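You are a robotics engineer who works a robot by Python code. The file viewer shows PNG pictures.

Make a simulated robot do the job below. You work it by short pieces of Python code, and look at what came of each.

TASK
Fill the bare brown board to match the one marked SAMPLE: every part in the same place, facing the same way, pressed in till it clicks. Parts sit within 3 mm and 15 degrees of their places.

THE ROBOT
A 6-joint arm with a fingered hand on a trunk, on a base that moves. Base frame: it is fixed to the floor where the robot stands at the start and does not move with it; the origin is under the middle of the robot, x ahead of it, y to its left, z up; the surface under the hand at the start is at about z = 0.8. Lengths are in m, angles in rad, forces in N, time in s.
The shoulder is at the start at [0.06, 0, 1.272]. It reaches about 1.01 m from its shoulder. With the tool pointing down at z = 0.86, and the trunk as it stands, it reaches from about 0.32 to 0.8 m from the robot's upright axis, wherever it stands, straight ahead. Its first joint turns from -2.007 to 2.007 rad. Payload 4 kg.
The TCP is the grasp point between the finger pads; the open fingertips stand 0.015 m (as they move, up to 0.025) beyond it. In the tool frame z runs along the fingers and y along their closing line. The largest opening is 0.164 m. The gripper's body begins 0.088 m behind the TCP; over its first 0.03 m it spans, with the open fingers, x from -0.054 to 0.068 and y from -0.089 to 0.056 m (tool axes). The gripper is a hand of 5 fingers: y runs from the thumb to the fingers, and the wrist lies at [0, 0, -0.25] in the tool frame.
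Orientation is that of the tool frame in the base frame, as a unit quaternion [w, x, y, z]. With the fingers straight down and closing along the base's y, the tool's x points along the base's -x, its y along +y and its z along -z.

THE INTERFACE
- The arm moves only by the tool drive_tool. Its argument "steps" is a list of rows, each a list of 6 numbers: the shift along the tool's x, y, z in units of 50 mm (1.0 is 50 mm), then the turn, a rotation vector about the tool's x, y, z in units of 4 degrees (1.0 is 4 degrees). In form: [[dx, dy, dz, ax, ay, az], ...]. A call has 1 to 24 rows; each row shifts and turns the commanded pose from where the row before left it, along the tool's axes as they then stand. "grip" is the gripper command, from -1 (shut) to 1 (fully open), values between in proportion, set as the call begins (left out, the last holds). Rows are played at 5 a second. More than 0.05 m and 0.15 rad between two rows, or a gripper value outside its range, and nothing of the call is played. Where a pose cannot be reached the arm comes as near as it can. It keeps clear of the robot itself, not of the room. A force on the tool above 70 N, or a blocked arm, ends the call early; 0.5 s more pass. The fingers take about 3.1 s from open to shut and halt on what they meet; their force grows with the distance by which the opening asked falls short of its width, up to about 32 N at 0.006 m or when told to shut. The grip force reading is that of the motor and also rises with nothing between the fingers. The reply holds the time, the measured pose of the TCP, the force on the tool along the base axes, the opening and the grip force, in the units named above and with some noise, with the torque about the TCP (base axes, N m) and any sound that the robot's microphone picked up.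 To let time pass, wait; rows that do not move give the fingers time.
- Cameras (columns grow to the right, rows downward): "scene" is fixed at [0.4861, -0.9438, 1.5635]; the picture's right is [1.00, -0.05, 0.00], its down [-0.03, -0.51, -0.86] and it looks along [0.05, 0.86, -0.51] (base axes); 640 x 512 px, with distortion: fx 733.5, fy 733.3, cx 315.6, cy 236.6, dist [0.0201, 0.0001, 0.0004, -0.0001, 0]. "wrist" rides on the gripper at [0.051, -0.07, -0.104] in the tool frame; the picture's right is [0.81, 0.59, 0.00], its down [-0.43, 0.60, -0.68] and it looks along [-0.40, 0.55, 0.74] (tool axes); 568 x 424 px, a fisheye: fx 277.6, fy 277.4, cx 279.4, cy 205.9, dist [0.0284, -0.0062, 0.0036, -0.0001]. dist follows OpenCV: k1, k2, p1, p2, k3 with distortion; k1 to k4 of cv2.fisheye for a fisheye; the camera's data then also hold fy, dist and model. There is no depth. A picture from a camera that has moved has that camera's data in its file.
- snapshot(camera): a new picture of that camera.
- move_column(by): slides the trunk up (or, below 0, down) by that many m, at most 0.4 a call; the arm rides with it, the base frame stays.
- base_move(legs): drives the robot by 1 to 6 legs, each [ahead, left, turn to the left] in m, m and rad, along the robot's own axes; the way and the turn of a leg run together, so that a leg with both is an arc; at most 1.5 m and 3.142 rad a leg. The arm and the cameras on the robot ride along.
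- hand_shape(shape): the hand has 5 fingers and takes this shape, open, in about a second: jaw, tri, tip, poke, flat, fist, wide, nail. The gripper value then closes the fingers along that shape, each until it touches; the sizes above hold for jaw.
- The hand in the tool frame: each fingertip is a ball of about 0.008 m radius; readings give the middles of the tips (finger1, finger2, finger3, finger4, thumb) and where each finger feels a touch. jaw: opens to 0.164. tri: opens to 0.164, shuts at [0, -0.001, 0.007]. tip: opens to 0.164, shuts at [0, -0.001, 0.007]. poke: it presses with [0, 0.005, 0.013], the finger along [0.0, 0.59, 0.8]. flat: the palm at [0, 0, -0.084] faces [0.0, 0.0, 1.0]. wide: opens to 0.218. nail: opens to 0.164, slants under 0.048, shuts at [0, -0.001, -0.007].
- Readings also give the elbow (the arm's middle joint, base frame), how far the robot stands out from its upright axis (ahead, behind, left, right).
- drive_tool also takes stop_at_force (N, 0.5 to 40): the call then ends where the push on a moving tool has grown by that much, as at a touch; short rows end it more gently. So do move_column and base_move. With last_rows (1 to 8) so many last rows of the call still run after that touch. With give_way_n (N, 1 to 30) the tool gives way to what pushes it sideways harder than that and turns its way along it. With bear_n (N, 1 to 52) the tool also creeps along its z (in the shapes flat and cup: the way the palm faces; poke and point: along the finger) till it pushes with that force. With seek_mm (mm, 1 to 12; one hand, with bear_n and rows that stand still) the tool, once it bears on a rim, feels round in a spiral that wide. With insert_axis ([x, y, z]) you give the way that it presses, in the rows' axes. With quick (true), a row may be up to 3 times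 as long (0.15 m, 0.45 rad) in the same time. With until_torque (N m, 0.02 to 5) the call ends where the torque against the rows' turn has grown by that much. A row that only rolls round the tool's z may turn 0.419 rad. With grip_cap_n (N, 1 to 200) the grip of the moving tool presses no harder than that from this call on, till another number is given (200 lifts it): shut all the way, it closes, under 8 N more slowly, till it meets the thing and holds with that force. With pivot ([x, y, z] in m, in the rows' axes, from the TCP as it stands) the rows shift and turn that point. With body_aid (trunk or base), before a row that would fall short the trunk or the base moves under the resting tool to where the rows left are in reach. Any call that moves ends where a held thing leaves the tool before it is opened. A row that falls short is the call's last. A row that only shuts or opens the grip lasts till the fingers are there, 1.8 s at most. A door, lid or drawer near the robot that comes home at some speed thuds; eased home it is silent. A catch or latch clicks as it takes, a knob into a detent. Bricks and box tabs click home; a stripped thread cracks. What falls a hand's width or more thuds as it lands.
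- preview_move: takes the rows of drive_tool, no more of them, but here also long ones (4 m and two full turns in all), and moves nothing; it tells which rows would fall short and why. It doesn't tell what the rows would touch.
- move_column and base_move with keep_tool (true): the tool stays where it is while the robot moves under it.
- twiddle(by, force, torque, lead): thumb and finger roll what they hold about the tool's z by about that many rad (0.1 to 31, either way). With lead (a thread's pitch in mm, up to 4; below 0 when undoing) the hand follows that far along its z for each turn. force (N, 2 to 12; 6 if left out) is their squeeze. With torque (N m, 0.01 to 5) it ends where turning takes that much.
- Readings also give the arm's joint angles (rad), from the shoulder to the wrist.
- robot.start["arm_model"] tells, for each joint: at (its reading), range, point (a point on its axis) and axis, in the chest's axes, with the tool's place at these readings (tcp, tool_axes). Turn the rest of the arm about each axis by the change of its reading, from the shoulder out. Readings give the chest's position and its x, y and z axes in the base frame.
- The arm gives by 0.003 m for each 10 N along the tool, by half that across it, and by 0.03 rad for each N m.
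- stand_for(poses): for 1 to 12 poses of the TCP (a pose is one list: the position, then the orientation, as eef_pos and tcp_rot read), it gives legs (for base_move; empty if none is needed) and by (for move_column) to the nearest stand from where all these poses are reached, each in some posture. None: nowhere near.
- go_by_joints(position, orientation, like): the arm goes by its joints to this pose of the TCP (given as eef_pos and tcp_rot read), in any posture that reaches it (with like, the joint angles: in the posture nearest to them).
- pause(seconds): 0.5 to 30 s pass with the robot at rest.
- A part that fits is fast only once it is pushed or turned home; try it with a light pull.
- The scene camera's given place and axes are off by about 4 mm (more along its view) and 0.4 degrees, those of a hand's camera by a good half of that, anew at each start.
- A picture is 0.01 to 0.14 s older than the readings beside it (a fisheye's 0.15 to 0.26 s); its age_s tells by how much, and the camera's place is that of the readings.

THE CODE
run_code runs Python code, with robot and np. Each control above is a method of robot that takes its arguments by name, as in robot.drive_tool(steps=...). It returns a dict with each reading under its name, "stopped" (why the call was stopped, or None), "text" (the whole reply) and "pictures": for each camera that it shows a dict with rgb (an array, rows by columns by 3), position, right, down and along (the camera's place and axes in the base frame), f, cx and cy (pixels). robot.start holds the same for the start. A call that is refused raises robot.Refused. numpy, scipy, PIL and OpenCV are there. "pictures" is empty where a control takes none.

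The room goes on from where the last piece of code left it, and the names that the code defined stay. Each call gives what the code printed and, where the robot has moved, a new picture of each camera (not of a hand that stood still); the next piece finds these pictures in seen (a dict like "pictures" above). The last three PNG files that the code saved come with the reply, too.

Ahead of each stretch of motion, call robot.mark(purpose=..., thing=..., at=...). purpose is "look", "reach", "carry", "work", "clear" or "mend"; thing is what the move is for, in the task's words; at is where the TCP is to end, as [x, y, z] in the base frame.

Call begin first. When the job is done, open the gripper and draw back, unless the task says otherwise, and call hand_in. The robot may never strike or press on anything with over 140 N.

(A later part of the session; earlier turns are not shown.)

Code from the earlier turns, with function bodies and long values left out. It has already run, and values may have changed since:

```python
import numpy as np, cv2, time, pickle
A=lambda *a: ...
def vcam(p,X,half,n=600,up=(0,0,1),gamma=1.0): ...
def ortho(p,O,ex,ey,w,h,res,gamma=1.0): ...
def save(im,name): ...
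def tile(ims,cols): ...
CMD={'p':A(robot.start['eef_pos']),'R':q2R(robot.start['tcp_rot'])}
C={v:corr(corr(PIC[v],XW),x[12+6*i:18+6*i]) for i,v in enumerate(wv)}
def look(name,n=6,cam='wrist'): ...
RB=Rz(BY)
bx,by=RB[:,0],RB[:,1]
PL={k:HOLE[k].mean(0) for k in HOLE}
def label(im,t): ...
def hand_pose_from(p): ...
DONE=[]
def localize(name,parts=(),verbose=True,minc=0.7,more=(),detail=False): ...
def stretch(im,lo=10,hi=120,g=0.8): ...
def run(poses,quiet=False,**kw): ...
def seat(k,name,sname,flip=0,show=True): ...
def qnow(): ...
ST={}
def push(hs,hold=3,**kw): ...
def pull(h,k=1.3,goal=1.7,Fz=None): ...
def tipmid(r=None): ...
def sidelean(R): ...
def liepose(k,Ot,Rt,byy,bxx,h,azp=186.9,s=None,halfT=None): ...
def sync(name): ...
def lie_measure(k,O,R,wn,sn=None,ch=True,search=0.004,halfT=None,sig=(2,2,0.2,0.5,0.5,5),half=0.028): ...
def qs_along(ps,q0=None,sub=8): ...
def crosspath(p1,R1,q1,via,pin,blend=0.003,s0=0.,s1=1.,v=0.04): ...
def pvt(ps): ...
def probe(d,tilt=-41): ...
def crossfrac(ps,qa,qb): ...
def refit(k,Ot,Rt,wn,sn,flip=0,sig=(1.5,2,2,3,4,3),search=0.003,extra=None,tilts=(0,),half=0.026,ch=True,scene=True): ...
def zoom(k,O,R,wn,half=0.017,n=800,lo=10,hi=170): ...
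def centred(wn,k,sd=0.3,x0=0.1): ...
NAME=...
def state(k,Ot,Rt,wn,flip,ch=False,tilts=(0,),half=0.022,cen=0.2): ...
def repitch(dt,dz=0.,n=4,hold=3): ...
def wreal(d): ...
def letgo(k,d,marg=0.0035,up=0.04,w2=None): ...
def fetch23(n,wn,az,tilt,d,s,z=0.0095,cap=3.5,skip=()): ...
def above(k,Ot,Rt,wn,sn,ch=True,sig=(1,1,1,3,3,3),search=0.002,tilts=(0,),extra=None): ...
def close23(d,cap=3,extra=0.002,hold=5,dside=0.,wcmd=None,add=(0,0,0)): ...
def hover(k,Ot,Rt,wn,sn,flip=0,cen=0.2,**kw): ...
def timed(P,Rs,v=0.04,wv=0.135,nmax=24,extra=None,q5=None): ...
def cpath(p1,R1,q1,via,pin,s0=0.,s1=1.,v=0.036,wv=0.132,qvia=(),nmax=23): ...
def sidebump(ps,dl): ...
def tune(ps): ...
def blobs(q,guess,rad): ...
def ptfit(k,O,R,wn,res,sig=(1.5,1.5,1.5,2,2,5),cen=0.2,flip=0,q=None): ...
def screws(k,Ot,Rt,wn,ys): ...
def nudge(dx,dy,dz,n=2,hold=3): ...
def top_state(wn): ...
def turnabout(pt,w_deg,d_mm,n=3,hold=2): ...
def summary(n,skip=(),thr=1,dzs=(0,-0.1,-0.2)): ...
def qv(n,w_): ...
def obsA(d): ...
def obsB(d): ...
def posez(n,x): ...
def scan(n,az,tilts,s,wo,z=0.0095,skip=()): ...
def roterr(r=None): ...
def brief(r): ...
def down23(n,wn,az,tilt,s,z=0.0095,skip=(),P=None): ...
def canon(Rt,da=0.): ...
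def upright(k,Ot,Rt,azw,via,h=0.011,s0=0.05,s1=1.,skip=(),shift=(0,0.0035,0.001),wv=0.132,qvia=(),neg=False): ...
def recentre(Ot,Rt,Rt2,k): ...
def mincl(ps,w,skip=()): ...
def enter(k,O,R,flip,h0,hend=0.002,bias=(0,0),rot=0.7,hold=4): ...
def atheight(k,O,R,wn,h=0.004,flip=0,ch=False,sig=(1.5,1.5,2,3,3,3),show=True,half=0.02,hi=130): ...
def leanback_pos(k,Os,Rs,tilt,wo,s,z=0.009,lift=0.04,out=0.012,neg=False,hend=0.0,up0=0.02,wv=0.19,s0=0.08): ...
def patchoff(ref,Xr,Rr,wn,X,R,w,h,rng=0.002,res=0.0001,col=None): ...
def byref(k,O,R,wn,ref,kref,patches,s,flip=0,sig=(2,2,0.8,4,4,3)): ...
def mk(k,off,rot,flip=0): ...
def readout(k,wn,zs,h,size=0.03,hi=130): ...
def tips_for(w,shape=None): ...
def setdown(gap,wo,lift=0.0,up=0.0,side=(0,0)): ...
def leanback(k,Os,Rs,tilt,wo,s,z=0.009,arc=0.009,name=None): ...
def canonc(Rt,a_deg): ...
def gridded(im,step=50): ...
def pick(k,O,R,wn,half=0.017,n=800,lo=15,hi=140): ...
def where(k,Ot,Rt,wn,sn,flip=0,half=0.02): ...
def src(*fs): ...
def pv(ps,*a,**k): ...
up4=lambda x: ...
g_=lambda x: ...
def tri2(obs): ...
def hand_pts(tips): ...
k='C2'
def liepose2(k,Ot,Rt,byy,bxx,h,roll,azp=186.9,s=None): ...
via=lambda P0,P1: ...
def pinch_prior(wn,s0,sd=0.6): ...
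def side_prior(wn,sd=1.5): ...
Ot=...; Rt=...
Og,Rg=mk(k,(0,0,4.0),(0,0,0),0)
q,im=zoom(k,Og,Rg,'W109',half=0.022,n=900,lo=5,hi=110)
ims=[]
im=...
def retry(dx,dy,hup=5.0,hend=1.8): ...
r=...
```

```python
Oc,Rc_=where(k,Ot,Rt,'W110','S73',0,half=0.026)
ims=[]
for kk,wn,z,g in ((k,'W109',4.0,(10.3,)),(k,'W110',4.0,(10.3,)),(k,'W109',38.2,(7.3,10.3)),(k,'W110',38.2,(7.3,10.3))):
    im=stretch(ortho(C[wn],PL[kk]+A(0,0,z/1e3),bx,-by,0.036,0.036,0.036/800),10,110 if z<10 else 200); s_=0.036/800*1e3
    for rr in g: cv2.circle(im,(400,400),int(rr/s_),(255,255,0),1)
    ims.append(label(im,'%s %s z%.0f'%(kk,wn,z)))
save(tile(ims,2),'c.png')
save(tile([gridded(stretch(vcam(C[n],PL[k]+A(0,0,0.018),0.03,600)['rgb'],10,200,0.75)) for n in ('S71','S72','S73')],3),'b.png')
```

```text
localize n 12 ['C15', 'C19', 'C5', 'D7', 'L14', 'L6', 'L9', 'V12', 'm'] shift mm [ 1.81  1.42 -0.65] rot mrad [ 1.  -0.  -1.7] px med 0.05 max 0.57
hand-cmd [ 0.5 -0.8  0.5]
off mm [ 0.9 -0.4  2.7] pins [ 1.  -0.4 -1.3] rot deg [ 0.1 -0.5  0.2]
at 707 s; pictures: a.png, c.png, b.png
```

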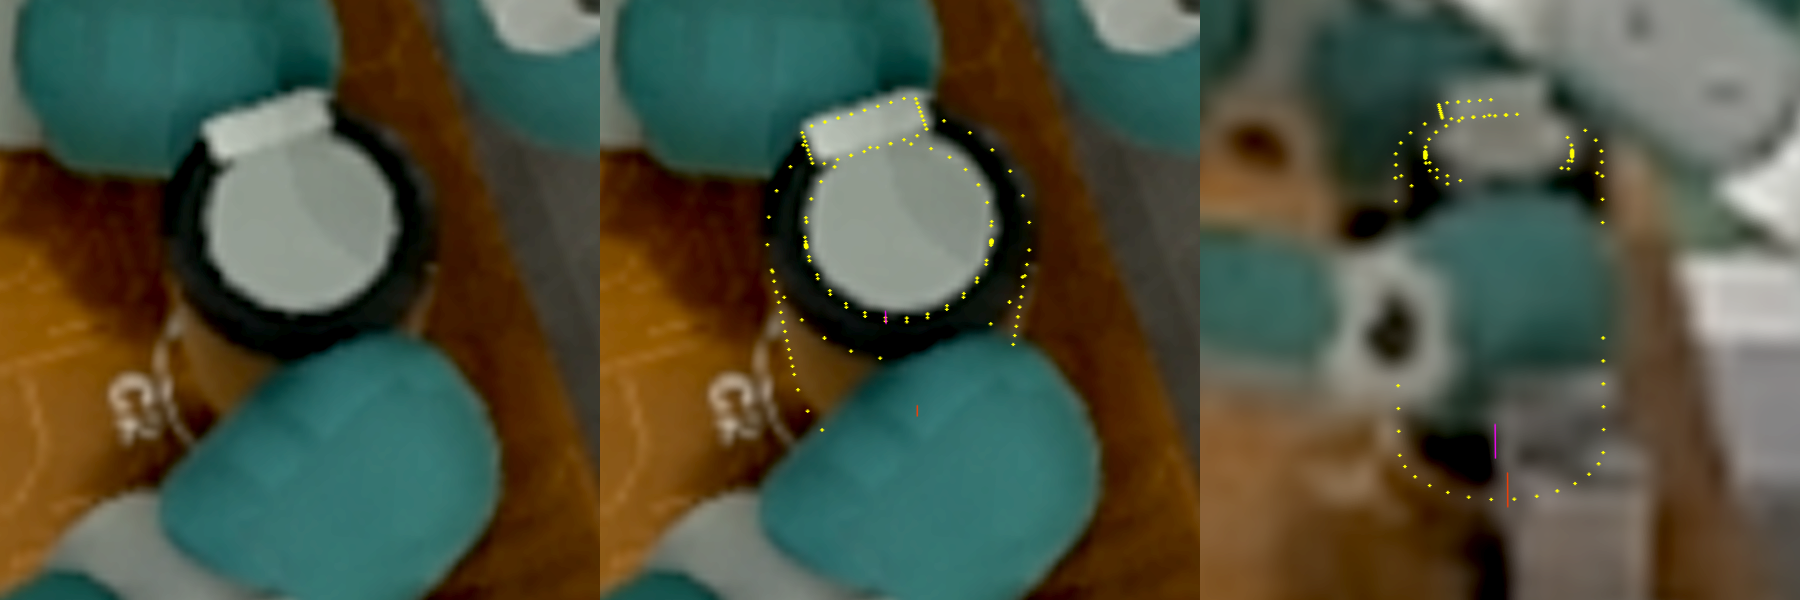

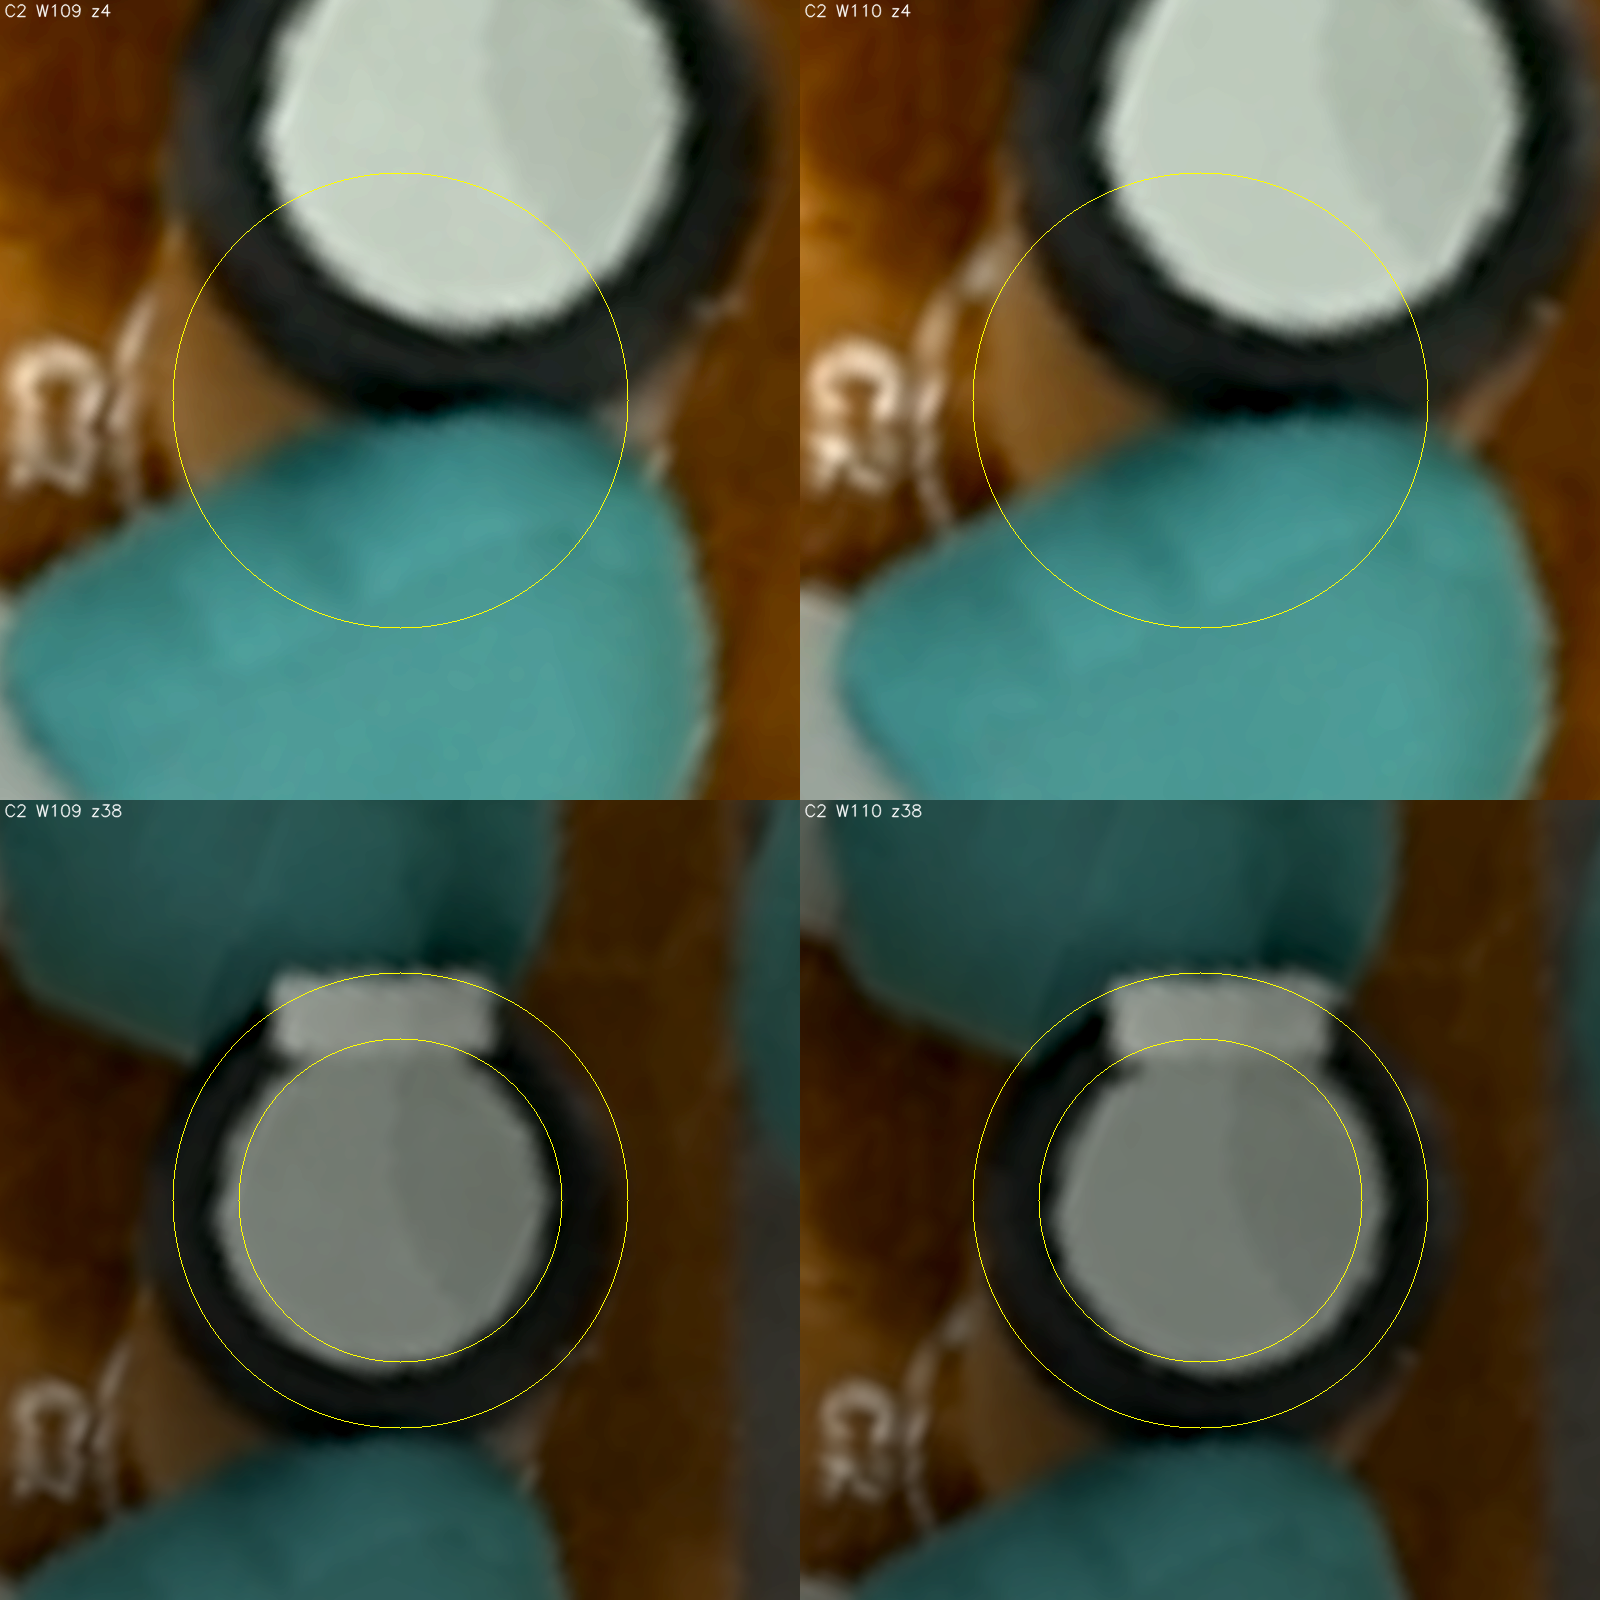

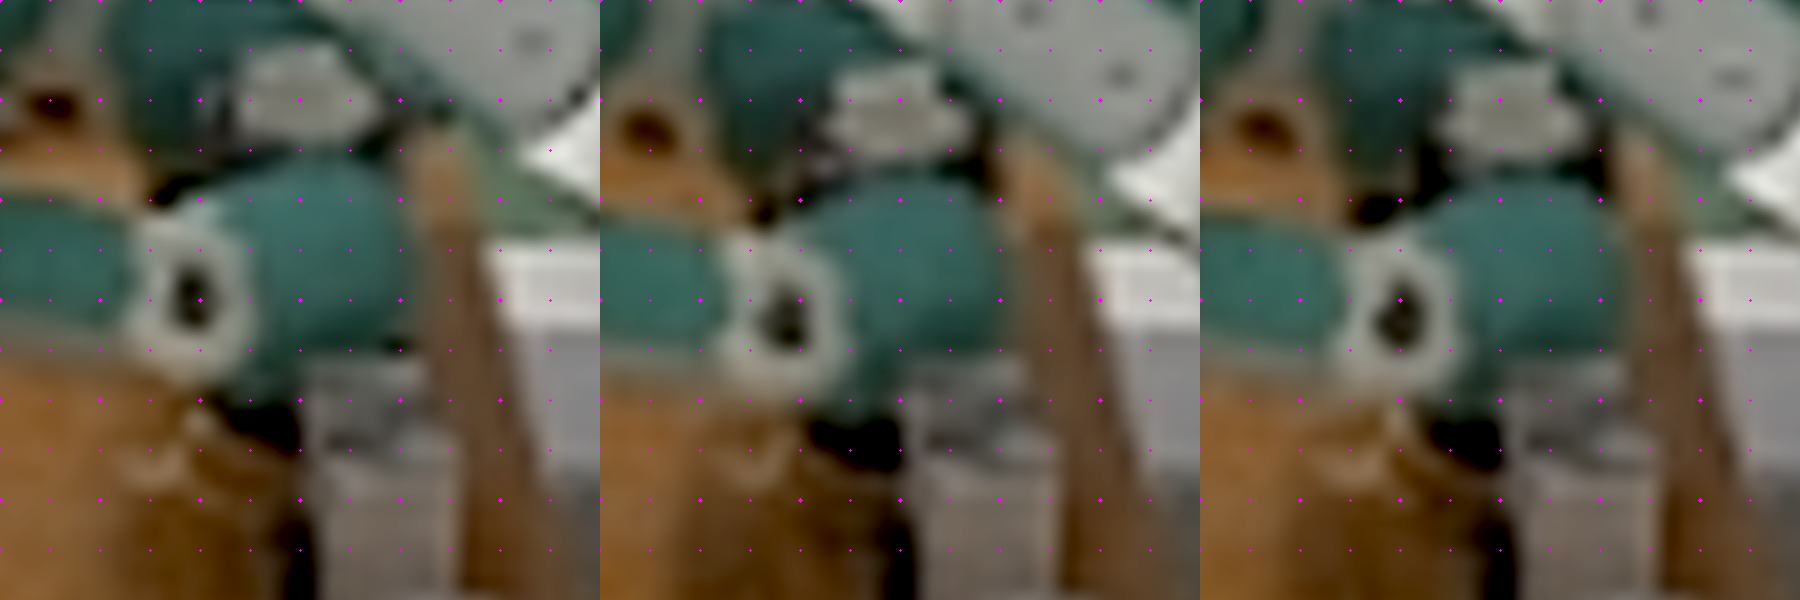

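```python
ims=[]
for wn,z in (('W108',5.6),('W109',4.0),('W110',4.0)):
    im=ortho(C[wn],PL[k]+RB@A(-0.008,0,0)+A(0,0,z/1e3),bx,-by,0.016,0.018,0.016/640).astype(float)
    g=im[...,0]*0.5+im[...,1]*0.5; im2=np.dstack([np.clip((g-25)/55*255,0,255)]*3).astype(np.uint8).copy(); s_=0.025
    for dy,col in ((0,(255,255,0)),(1.5,(255,0,255))):
        for a in np.arange(150,240,5):
            off={'W108':0.4,'W109':-0.75,'W110':0.9}[wn]
            cv2.circle(im2,(int(320+(8+off+10.3*np.cos(np.radians(a)))/s_),int(360-(dy+10.3*np.sin(np.radians(a)))/s_)),2,col,-1)
    ims.append(label(im2,wn))
save(tile(ims,3),'a.png'); print(np.round(RB.T@(C['W110']['position']-PL[k])*1e3))
```

```text
[-15. -50. 171.]
at 707 s; pictures: a.png
```

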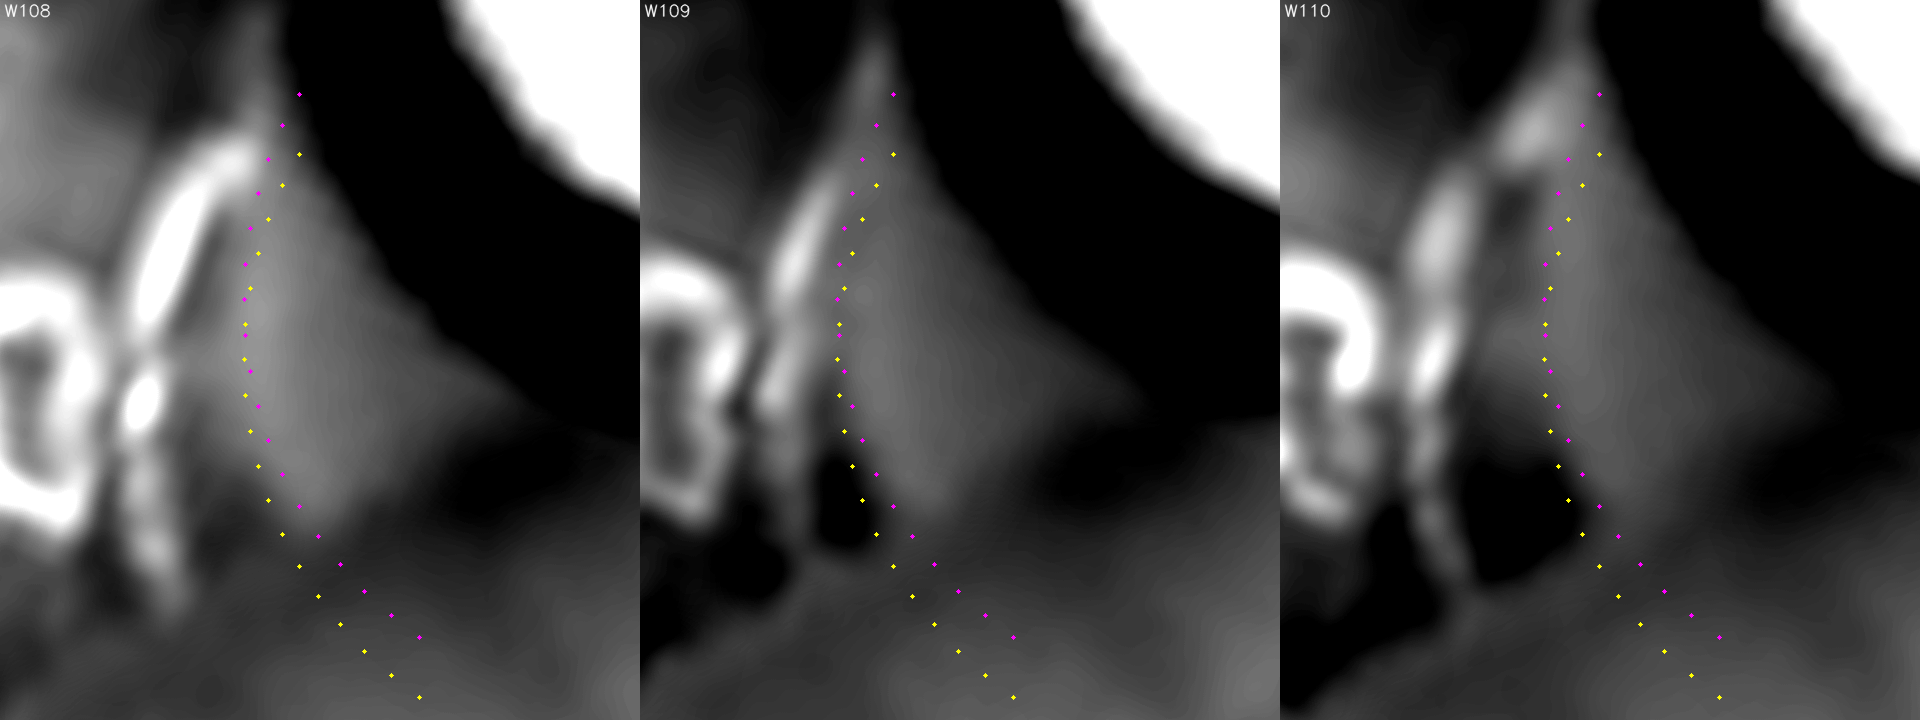

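```python
top=PL[k]+A(0,0,0.038); robot.mark(purpose='mend',thing=NAME[k],at=list(CMD['p']))
r=turnabout(top,(-2.8,0,0),(-0.7,0.1,1.2),n=3,hold=2)
r=push([2.2,1.5],hold=3)
```

```text
t 708.7 p [0.4913 0.3169 0.892 ] err [-1.9 -2.8  0.6] rot [-0.2 -0.3  0.3] F [-0.12, 0.07, -0.17] w 0.0289 gf 6.8   {2: [11.6, 14.6, 5.3], 3: [-10.3, 14.2, 5.6]}
t 709.8 p [0.4901 0.3167 0.8906] err [-3.1 -3.   0.7] rot [-0.2 -0.3  0.3] F [-0.1, 0.25, 1.69] w 0.0289 gf 6.5   {2: [12.1, 14.7, 6.0], 3: [-9.6, 13.9, 4.4]}
at 710 s; pictures: scene, wrist
```

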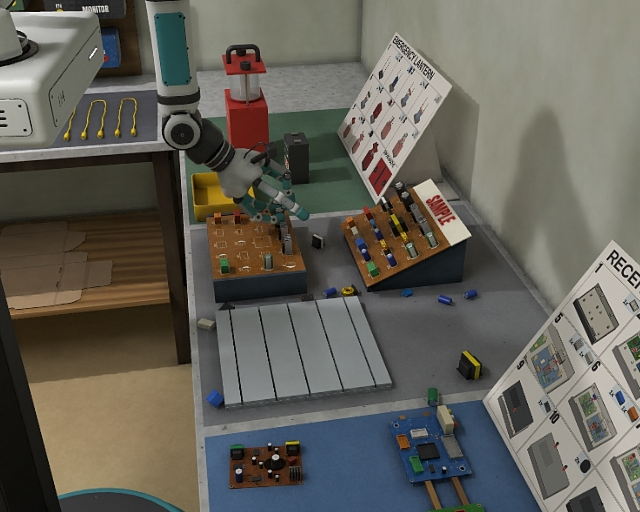

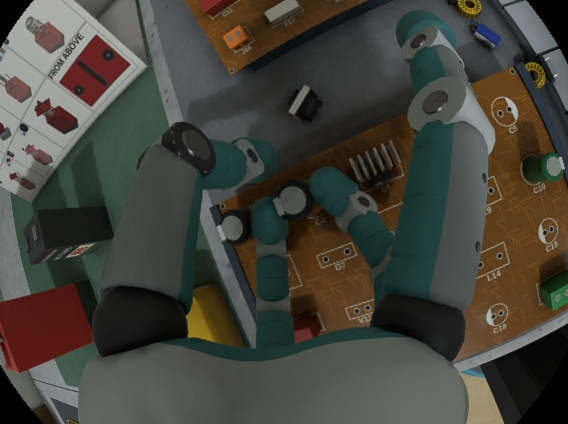

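```python
look('W111',14); look('S74',8,'scene'); localize('W111',[(k,PL[k]+A(0,0,0.004),RB)]); hp,hR=hand_pose_from(C['W111']); print('hand-cmd',np.round((hp-CMD['p'])*1e3,1))
ims=[]
for wn,z in (('W111',4.0),('W111',38.2)):
    im=stretch(ortho(C[wn],PL[k]+A(0,0,z/1e3),bx,-by,0.032,0.032,0.032/900),10,100 if z<10 else 200); s_=0.032/900*1e3
    for rr in ((10.6,) if z<10 else (7.5,10.6)):
        for a in np.arange(0,360,6): cv2.circle(im,(int(450+rr*np.cos(np.radians(a))/s_),int(450+rr*np.sin(np.radians(a))/s_)),1,(255,255,0),-1)
    ims.append(label(im,'%s z%.0f'%(wn,z)))
save(tile(ims,2),'a.png')
save(tile([gridded(stretch(vcam(C[n],PL[k]+A(0,0,0.018),0.03,600)['rgb'],10,200,0.75)) for n in ('S73','S74')]+[zoom(k,PL[k]+A(0,0,0.004),RB,'S74',half=0.03,n=600,lo=10,hi=200)[1]],3),'b.png')
```

```text
localize n 9 ['C5', 'D7', 'L14', 'L9', 'V12', 'm'] shift mm [ 2.44  0.73 -1.05] rot mrad [ 2.6  0.7 -1.7] px med 0.04 max 0.43
hand-cmd [ 0.  -0.3  0.2]
at 710 s; pictures: a.png, b.png
```

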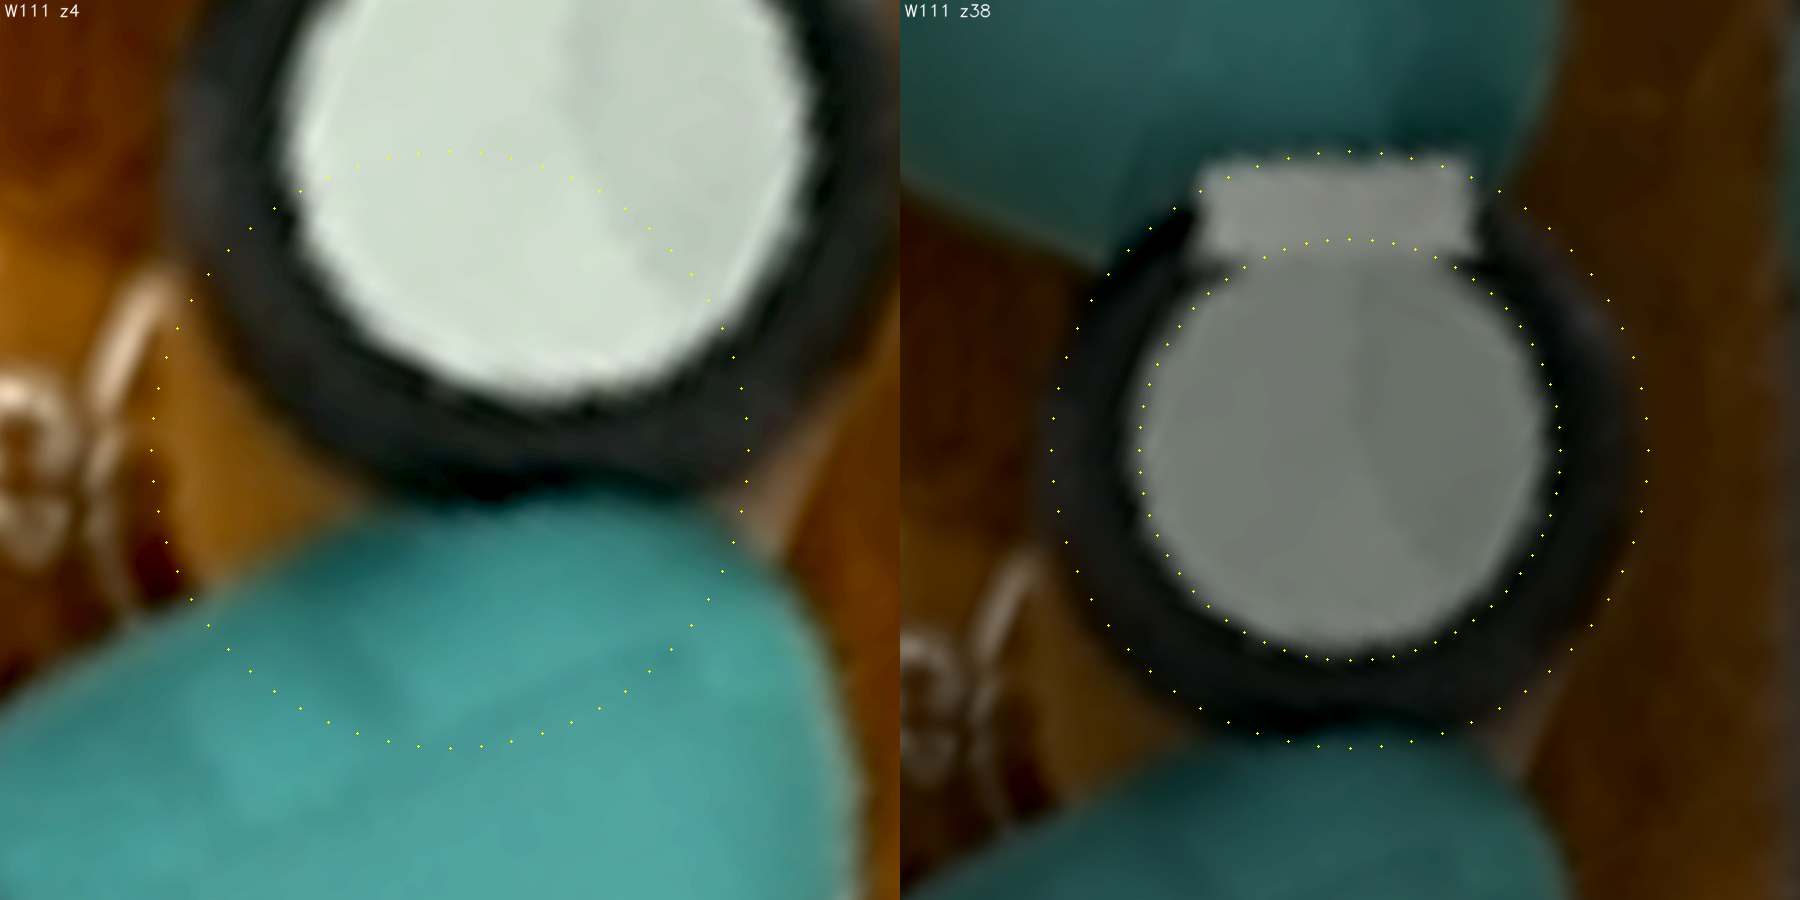

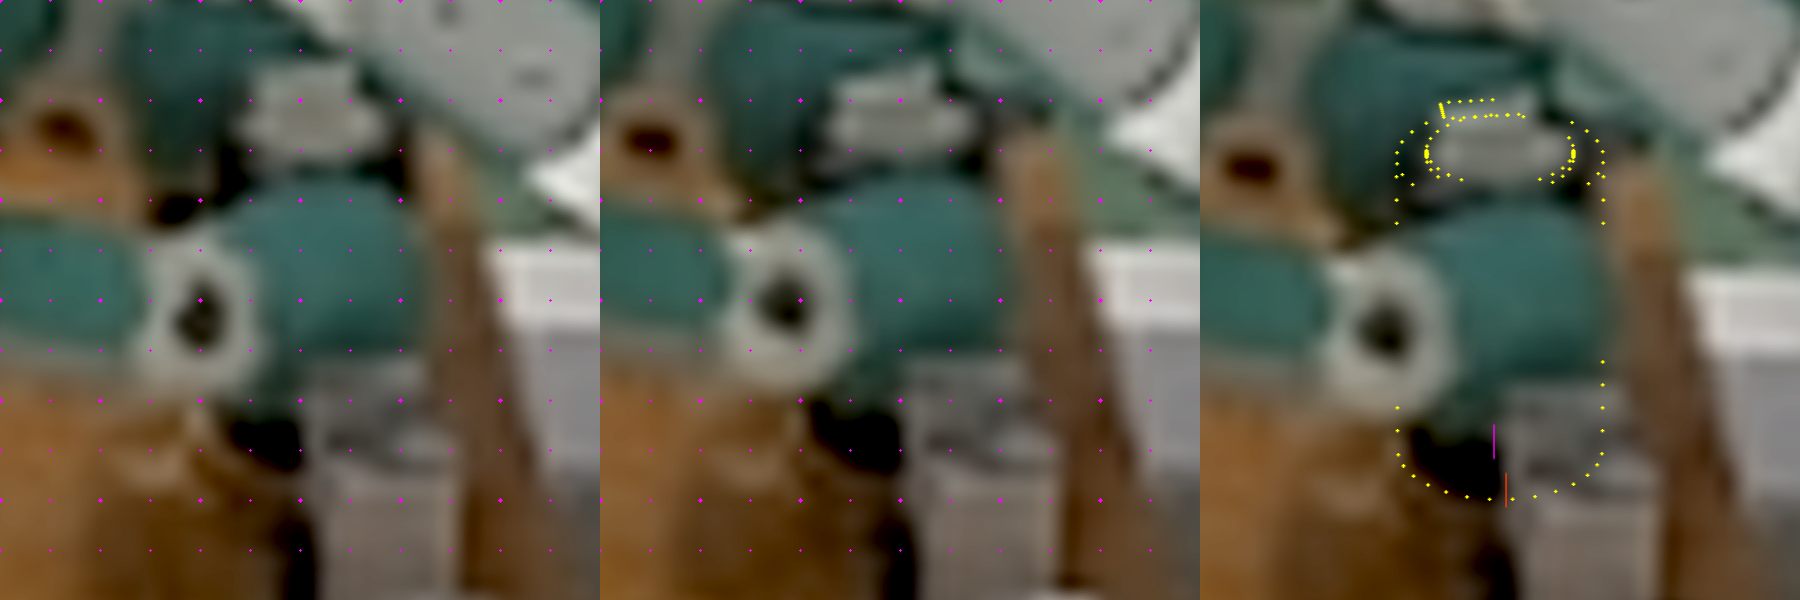

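```python
p0,R_=ST['zero']; d=RB@A(-0.15,-0.7,0)/1e3; ST['zero']=(p0+d,R_)
ps=[(p0+A(0,0,0.0027)+d*0.3,R_),(p0+A(0,0,0.0028)+d,R_),(p0+A(0,0,0.002)+d,R_),(p0+A(0,0,0.0013)+d,R_)]
r=run(ps+[ps[-1]]*3)
if r['mean force'][2]<0.8:
    robot.mark(purpose='work',thing=NAME[k],at=list(ST['zero'][0])); r=push([0.2,-0.9,-1.8,-2.6],hold=3)
```

```text
t 711.3 p [0.4916 0.3169 0.8915] err [-1.6 -2.1  1.8] rot [-0.1 -0.1  0.1] F [-0.03, -0.36, 1.65] w 0.0289 gf 7.2   {2: [11.9, 15.1, 4.9], 3: [-10.4, 13.3, 5.0]}
at 711 s; pictures: scene, wrist
```

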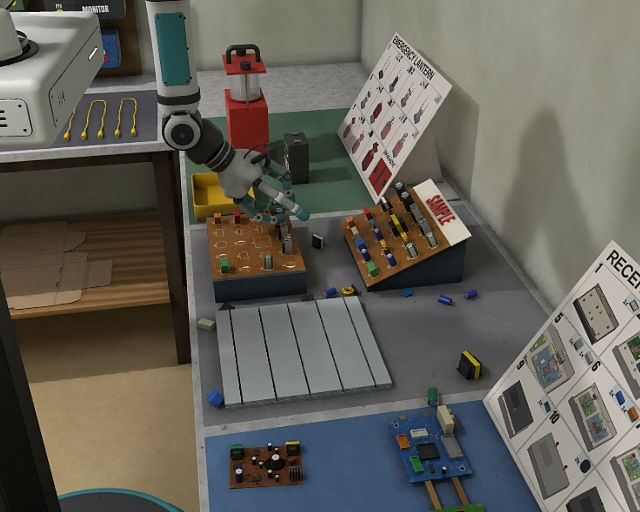

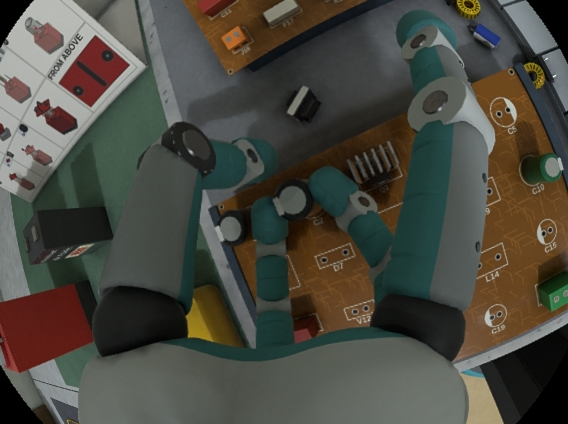

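```python
look('W112',16); look('S75',10,'scene'); localize('W112',[(k,PL[k]+A(0,0,0.004),RB)]); hp,hR=hand_pose_from(C['W112']); print('hand-cmd',np.round((hp-CMD['p'])*1e3,1))
ims=[]
for wn in ('W111','W112'):
  for z in (4.0,38.2):
    im=stretch(ortho(C[wn],PL[k]+A(0,0,z/1e3),bx,-by,0.032,0.032,0.032/800),10,100 if z<10 else 200); s_=0.032/800*1e3
    for rr in ((10.4,) if z<10 else (7.5,10.6)):
        for a in np.arange(0,360,6): cv2.circle(im,(int(400+rr*np.cos(np.radians(a))/s_),int(400+rr*np.sin(np.radians(a))/s_)),1,(255,255,0),-1)
    ims.append(label(im,'%s z%.0f'%(wn,z)))
save(tile(ims,2),'a.png')
save(tile([zoom(k,PL[k]+A(0,0,0.004),RB,n,half=0.03,n=600,lo=0,hi=140)[1] for n in ('S73','S74','S75')],3),'b.png')
```

```text
localize n 9 ['C15', 'C19', 'C5', 'D7', 'L14', 'V12', 'm'] shift mm [ 1.12 -0.05 -0.18] rot mrad [ 2.6  0.4 -2.9] px med 0.04 max 0.49
hand-cmd [ 0.2 -0.9  0.3]
at 711 s; pictures: a.png, b.png
```

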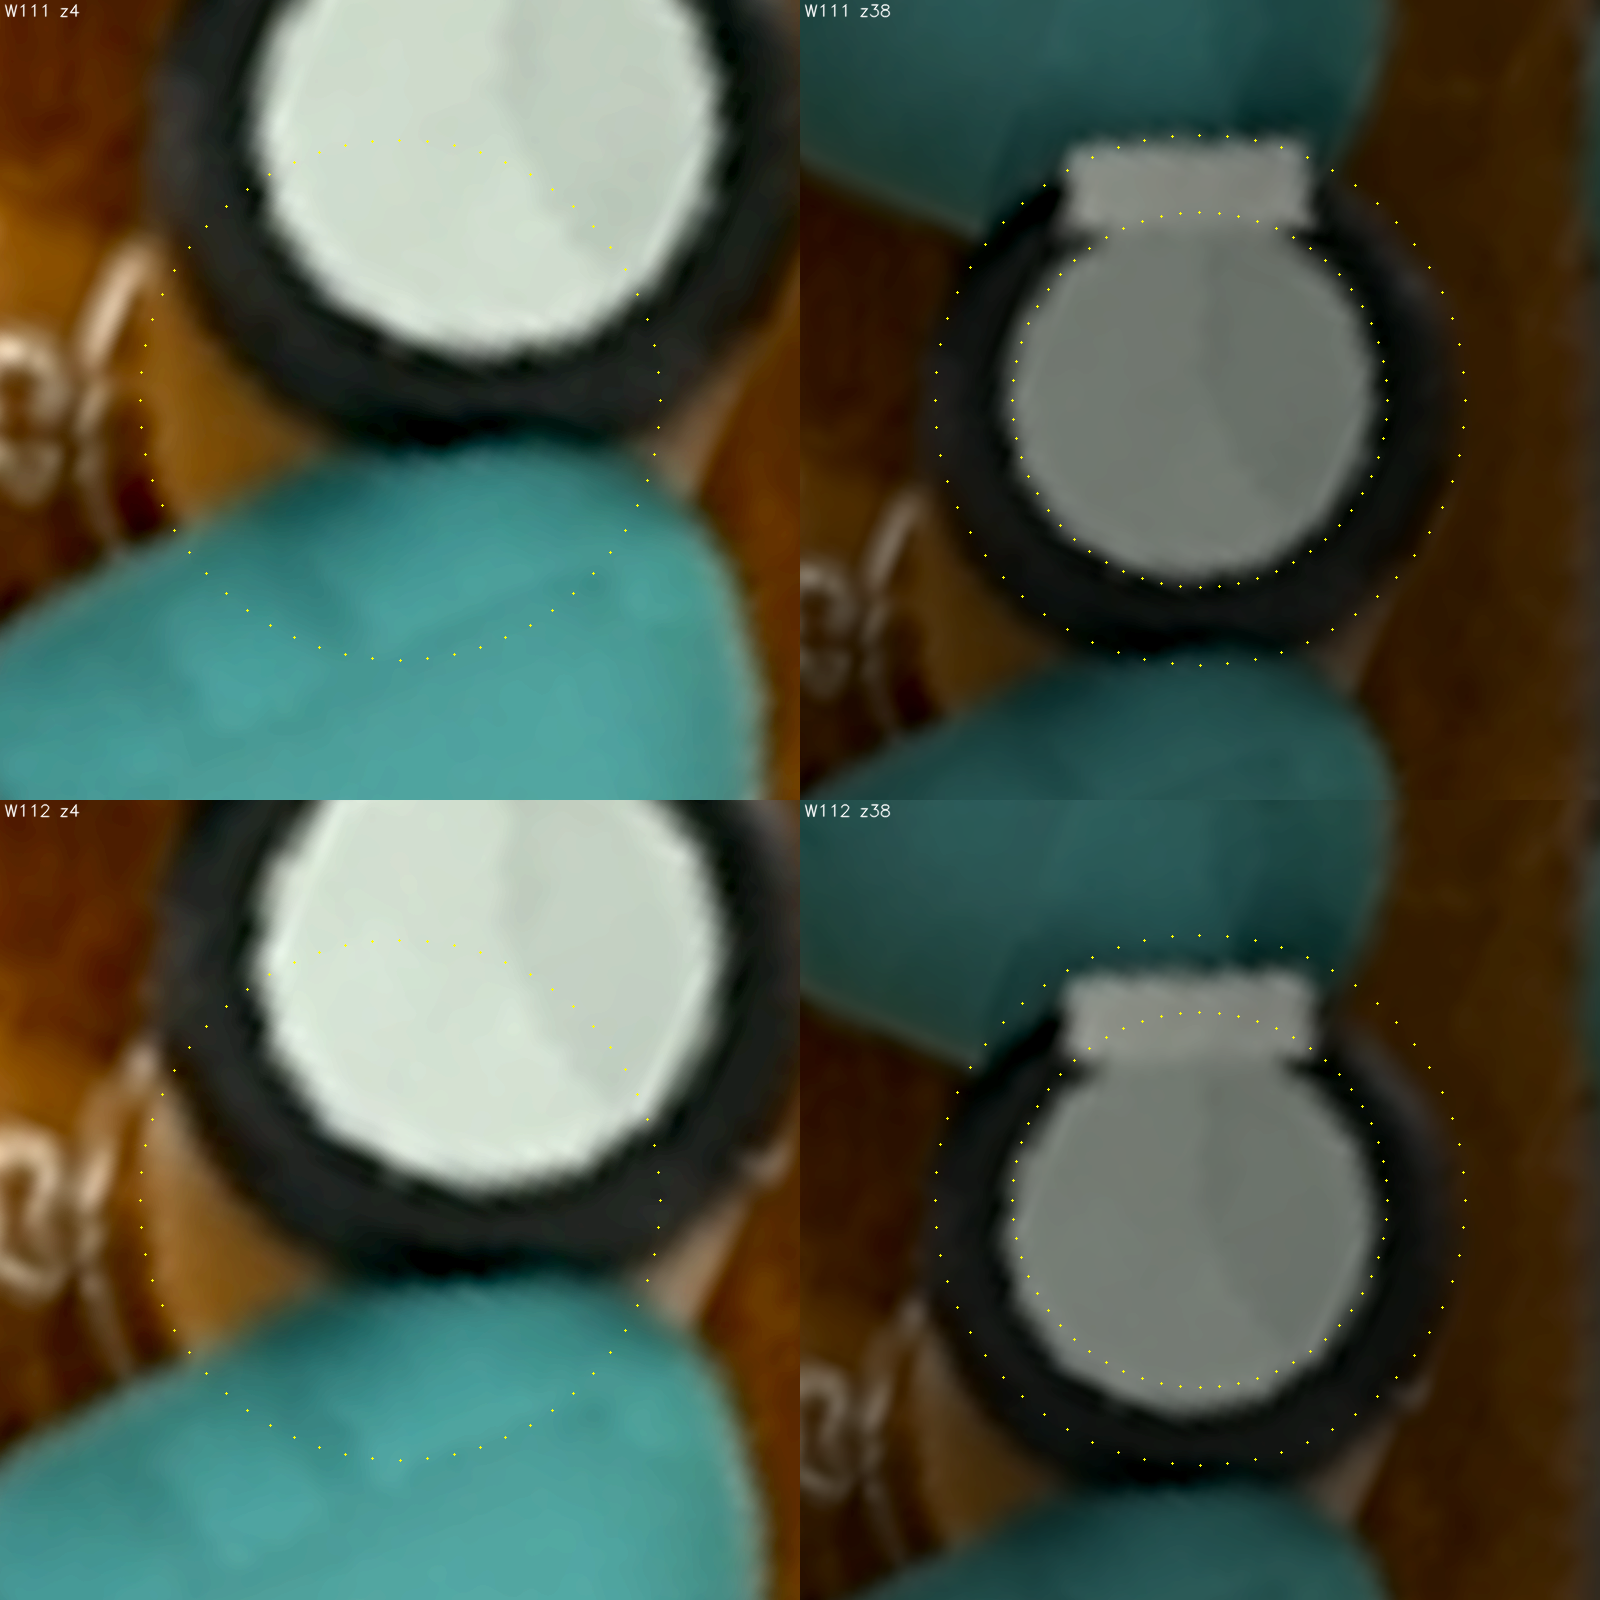

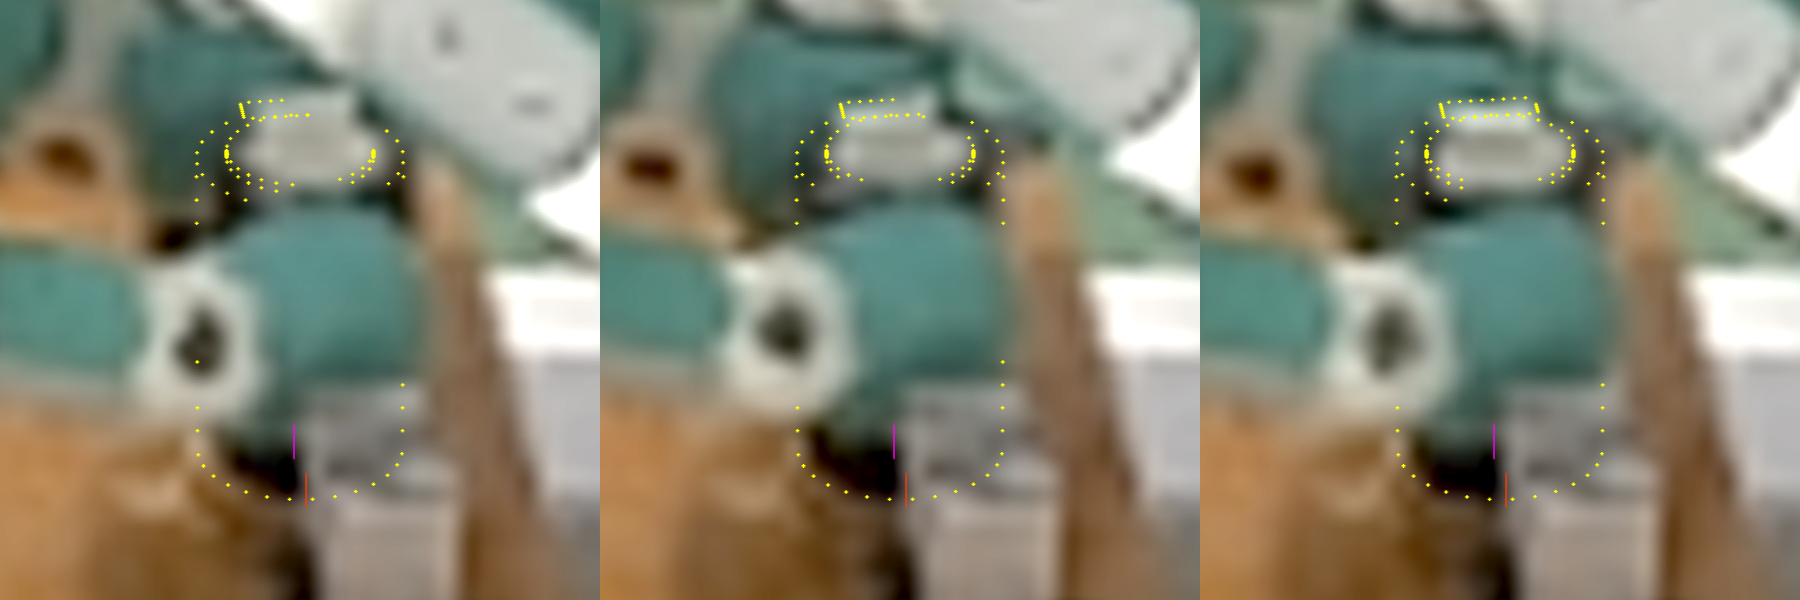

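```python
p0,R_=ST['zero']; d=RB@A(-0.65,0.5,0)/1e3; ST['zero']=(p0+d,R_)
ps=[(p0+A(0,0,0.003)+d*0.2,R_),(p0+A(0,0,0.0036)+d*0.6,R_),(p0+A(0,0,0.003)+d*0.8,R_),(p0+A(0,0,0.0022)+d*1.2,R_),(p0+A(0,0,0.0014)+d,R_)]
r=run(ps+[ps[-1]]*3)
if r['mean force'][2]<0.8:
    robot.mark(purpose='work',thing=NAME[k],at=list(ST['zero'][0])); r=push([0.2,-0.9,-1.8,-2.6],hold=3)
```

```text
t 713.0 p [0.4918 0.3171 0.8913] err [-0.7 -2.4  1.5] rot [-0.1 -0.2  0.2] F [-0.05, 0.21, -0.35] w 0.0289 gf 6.4   {2: [11.4, 14.9, 5.1], 3: [-10.3, 14.3, 4.3]}
t 714.9 p [0.4912 0.3176 0.8865] err [-1.3 -1.9  0.7] rot [-0.  -0.2  0.3] F [0.24, 1.25, 1.58] w 0.0278 gf 6.6  HEARD snap {2: [11.0, 14.4, 5.2], 3: [-10.6, 13.5, 4.6]}
at 715 s; pictures: scene, wrist
```

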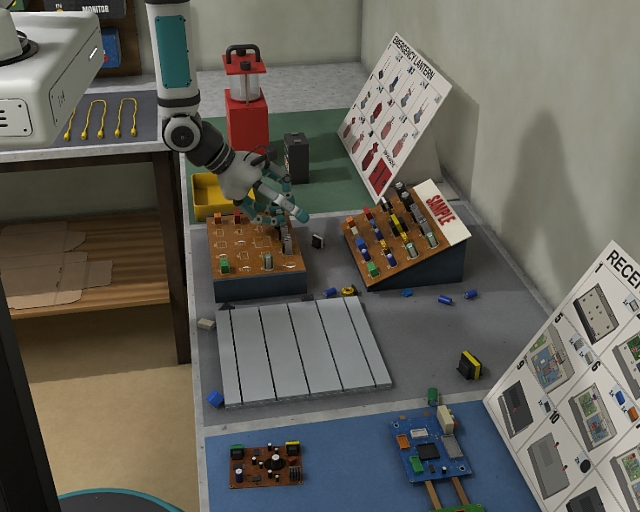

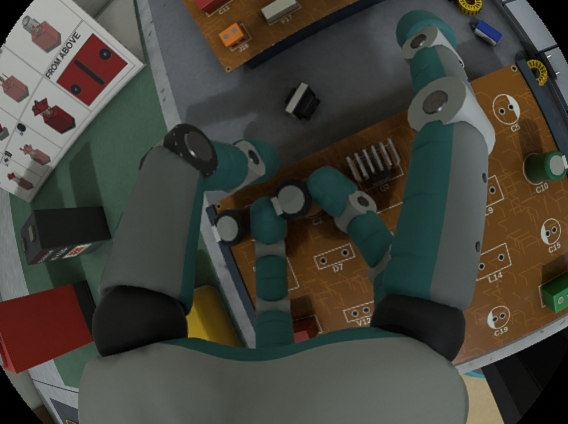

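```python
ST['zero']=(ST['zero'][0]+by*0.0007,ST['zero'][1])
ok=pull(-2.6,1.3,Fz=1.6)
if ok:
    r=letgo(k,0.0206,marg=0.003,up=0.045)
    look('W113',8); look('S76',8,'scene'); localize('W113'); x=seat(k,'W113','S76',0)
print(DONE)
```

```text
t 715.8 p [0.491  0.3187 0.8881] err [-1.4 -1.4 -0.3] rot [-0.1 -0.2  0.4] F [-0.62, 0.1, -1.87] w 0.0271 gf 6.2   {2: [11.8, 15.3, 6.9], 3: [-10.2, 15.0, 6.3]}
  holds at 1.9 N
t 717.6 p [0.5006 0.3214 0.9409] err [-1.  -0.9 -0.3] rot [ 0.  -0.1  0.4] F [0.8, -0.8, -0.6] w 0.0519 gf 0.0   
localize: too few 0
seat C2 gap 0.5 tilt -0.1 -0.2 off -0.0 -0.0 yaw 2.3 score 1.23
['C1', 'C11', 'J20', 'J16', 'Q3', 'Q4', 'C10', 'C2']
at 718 s; pictures: scene, wrist, a.png
```

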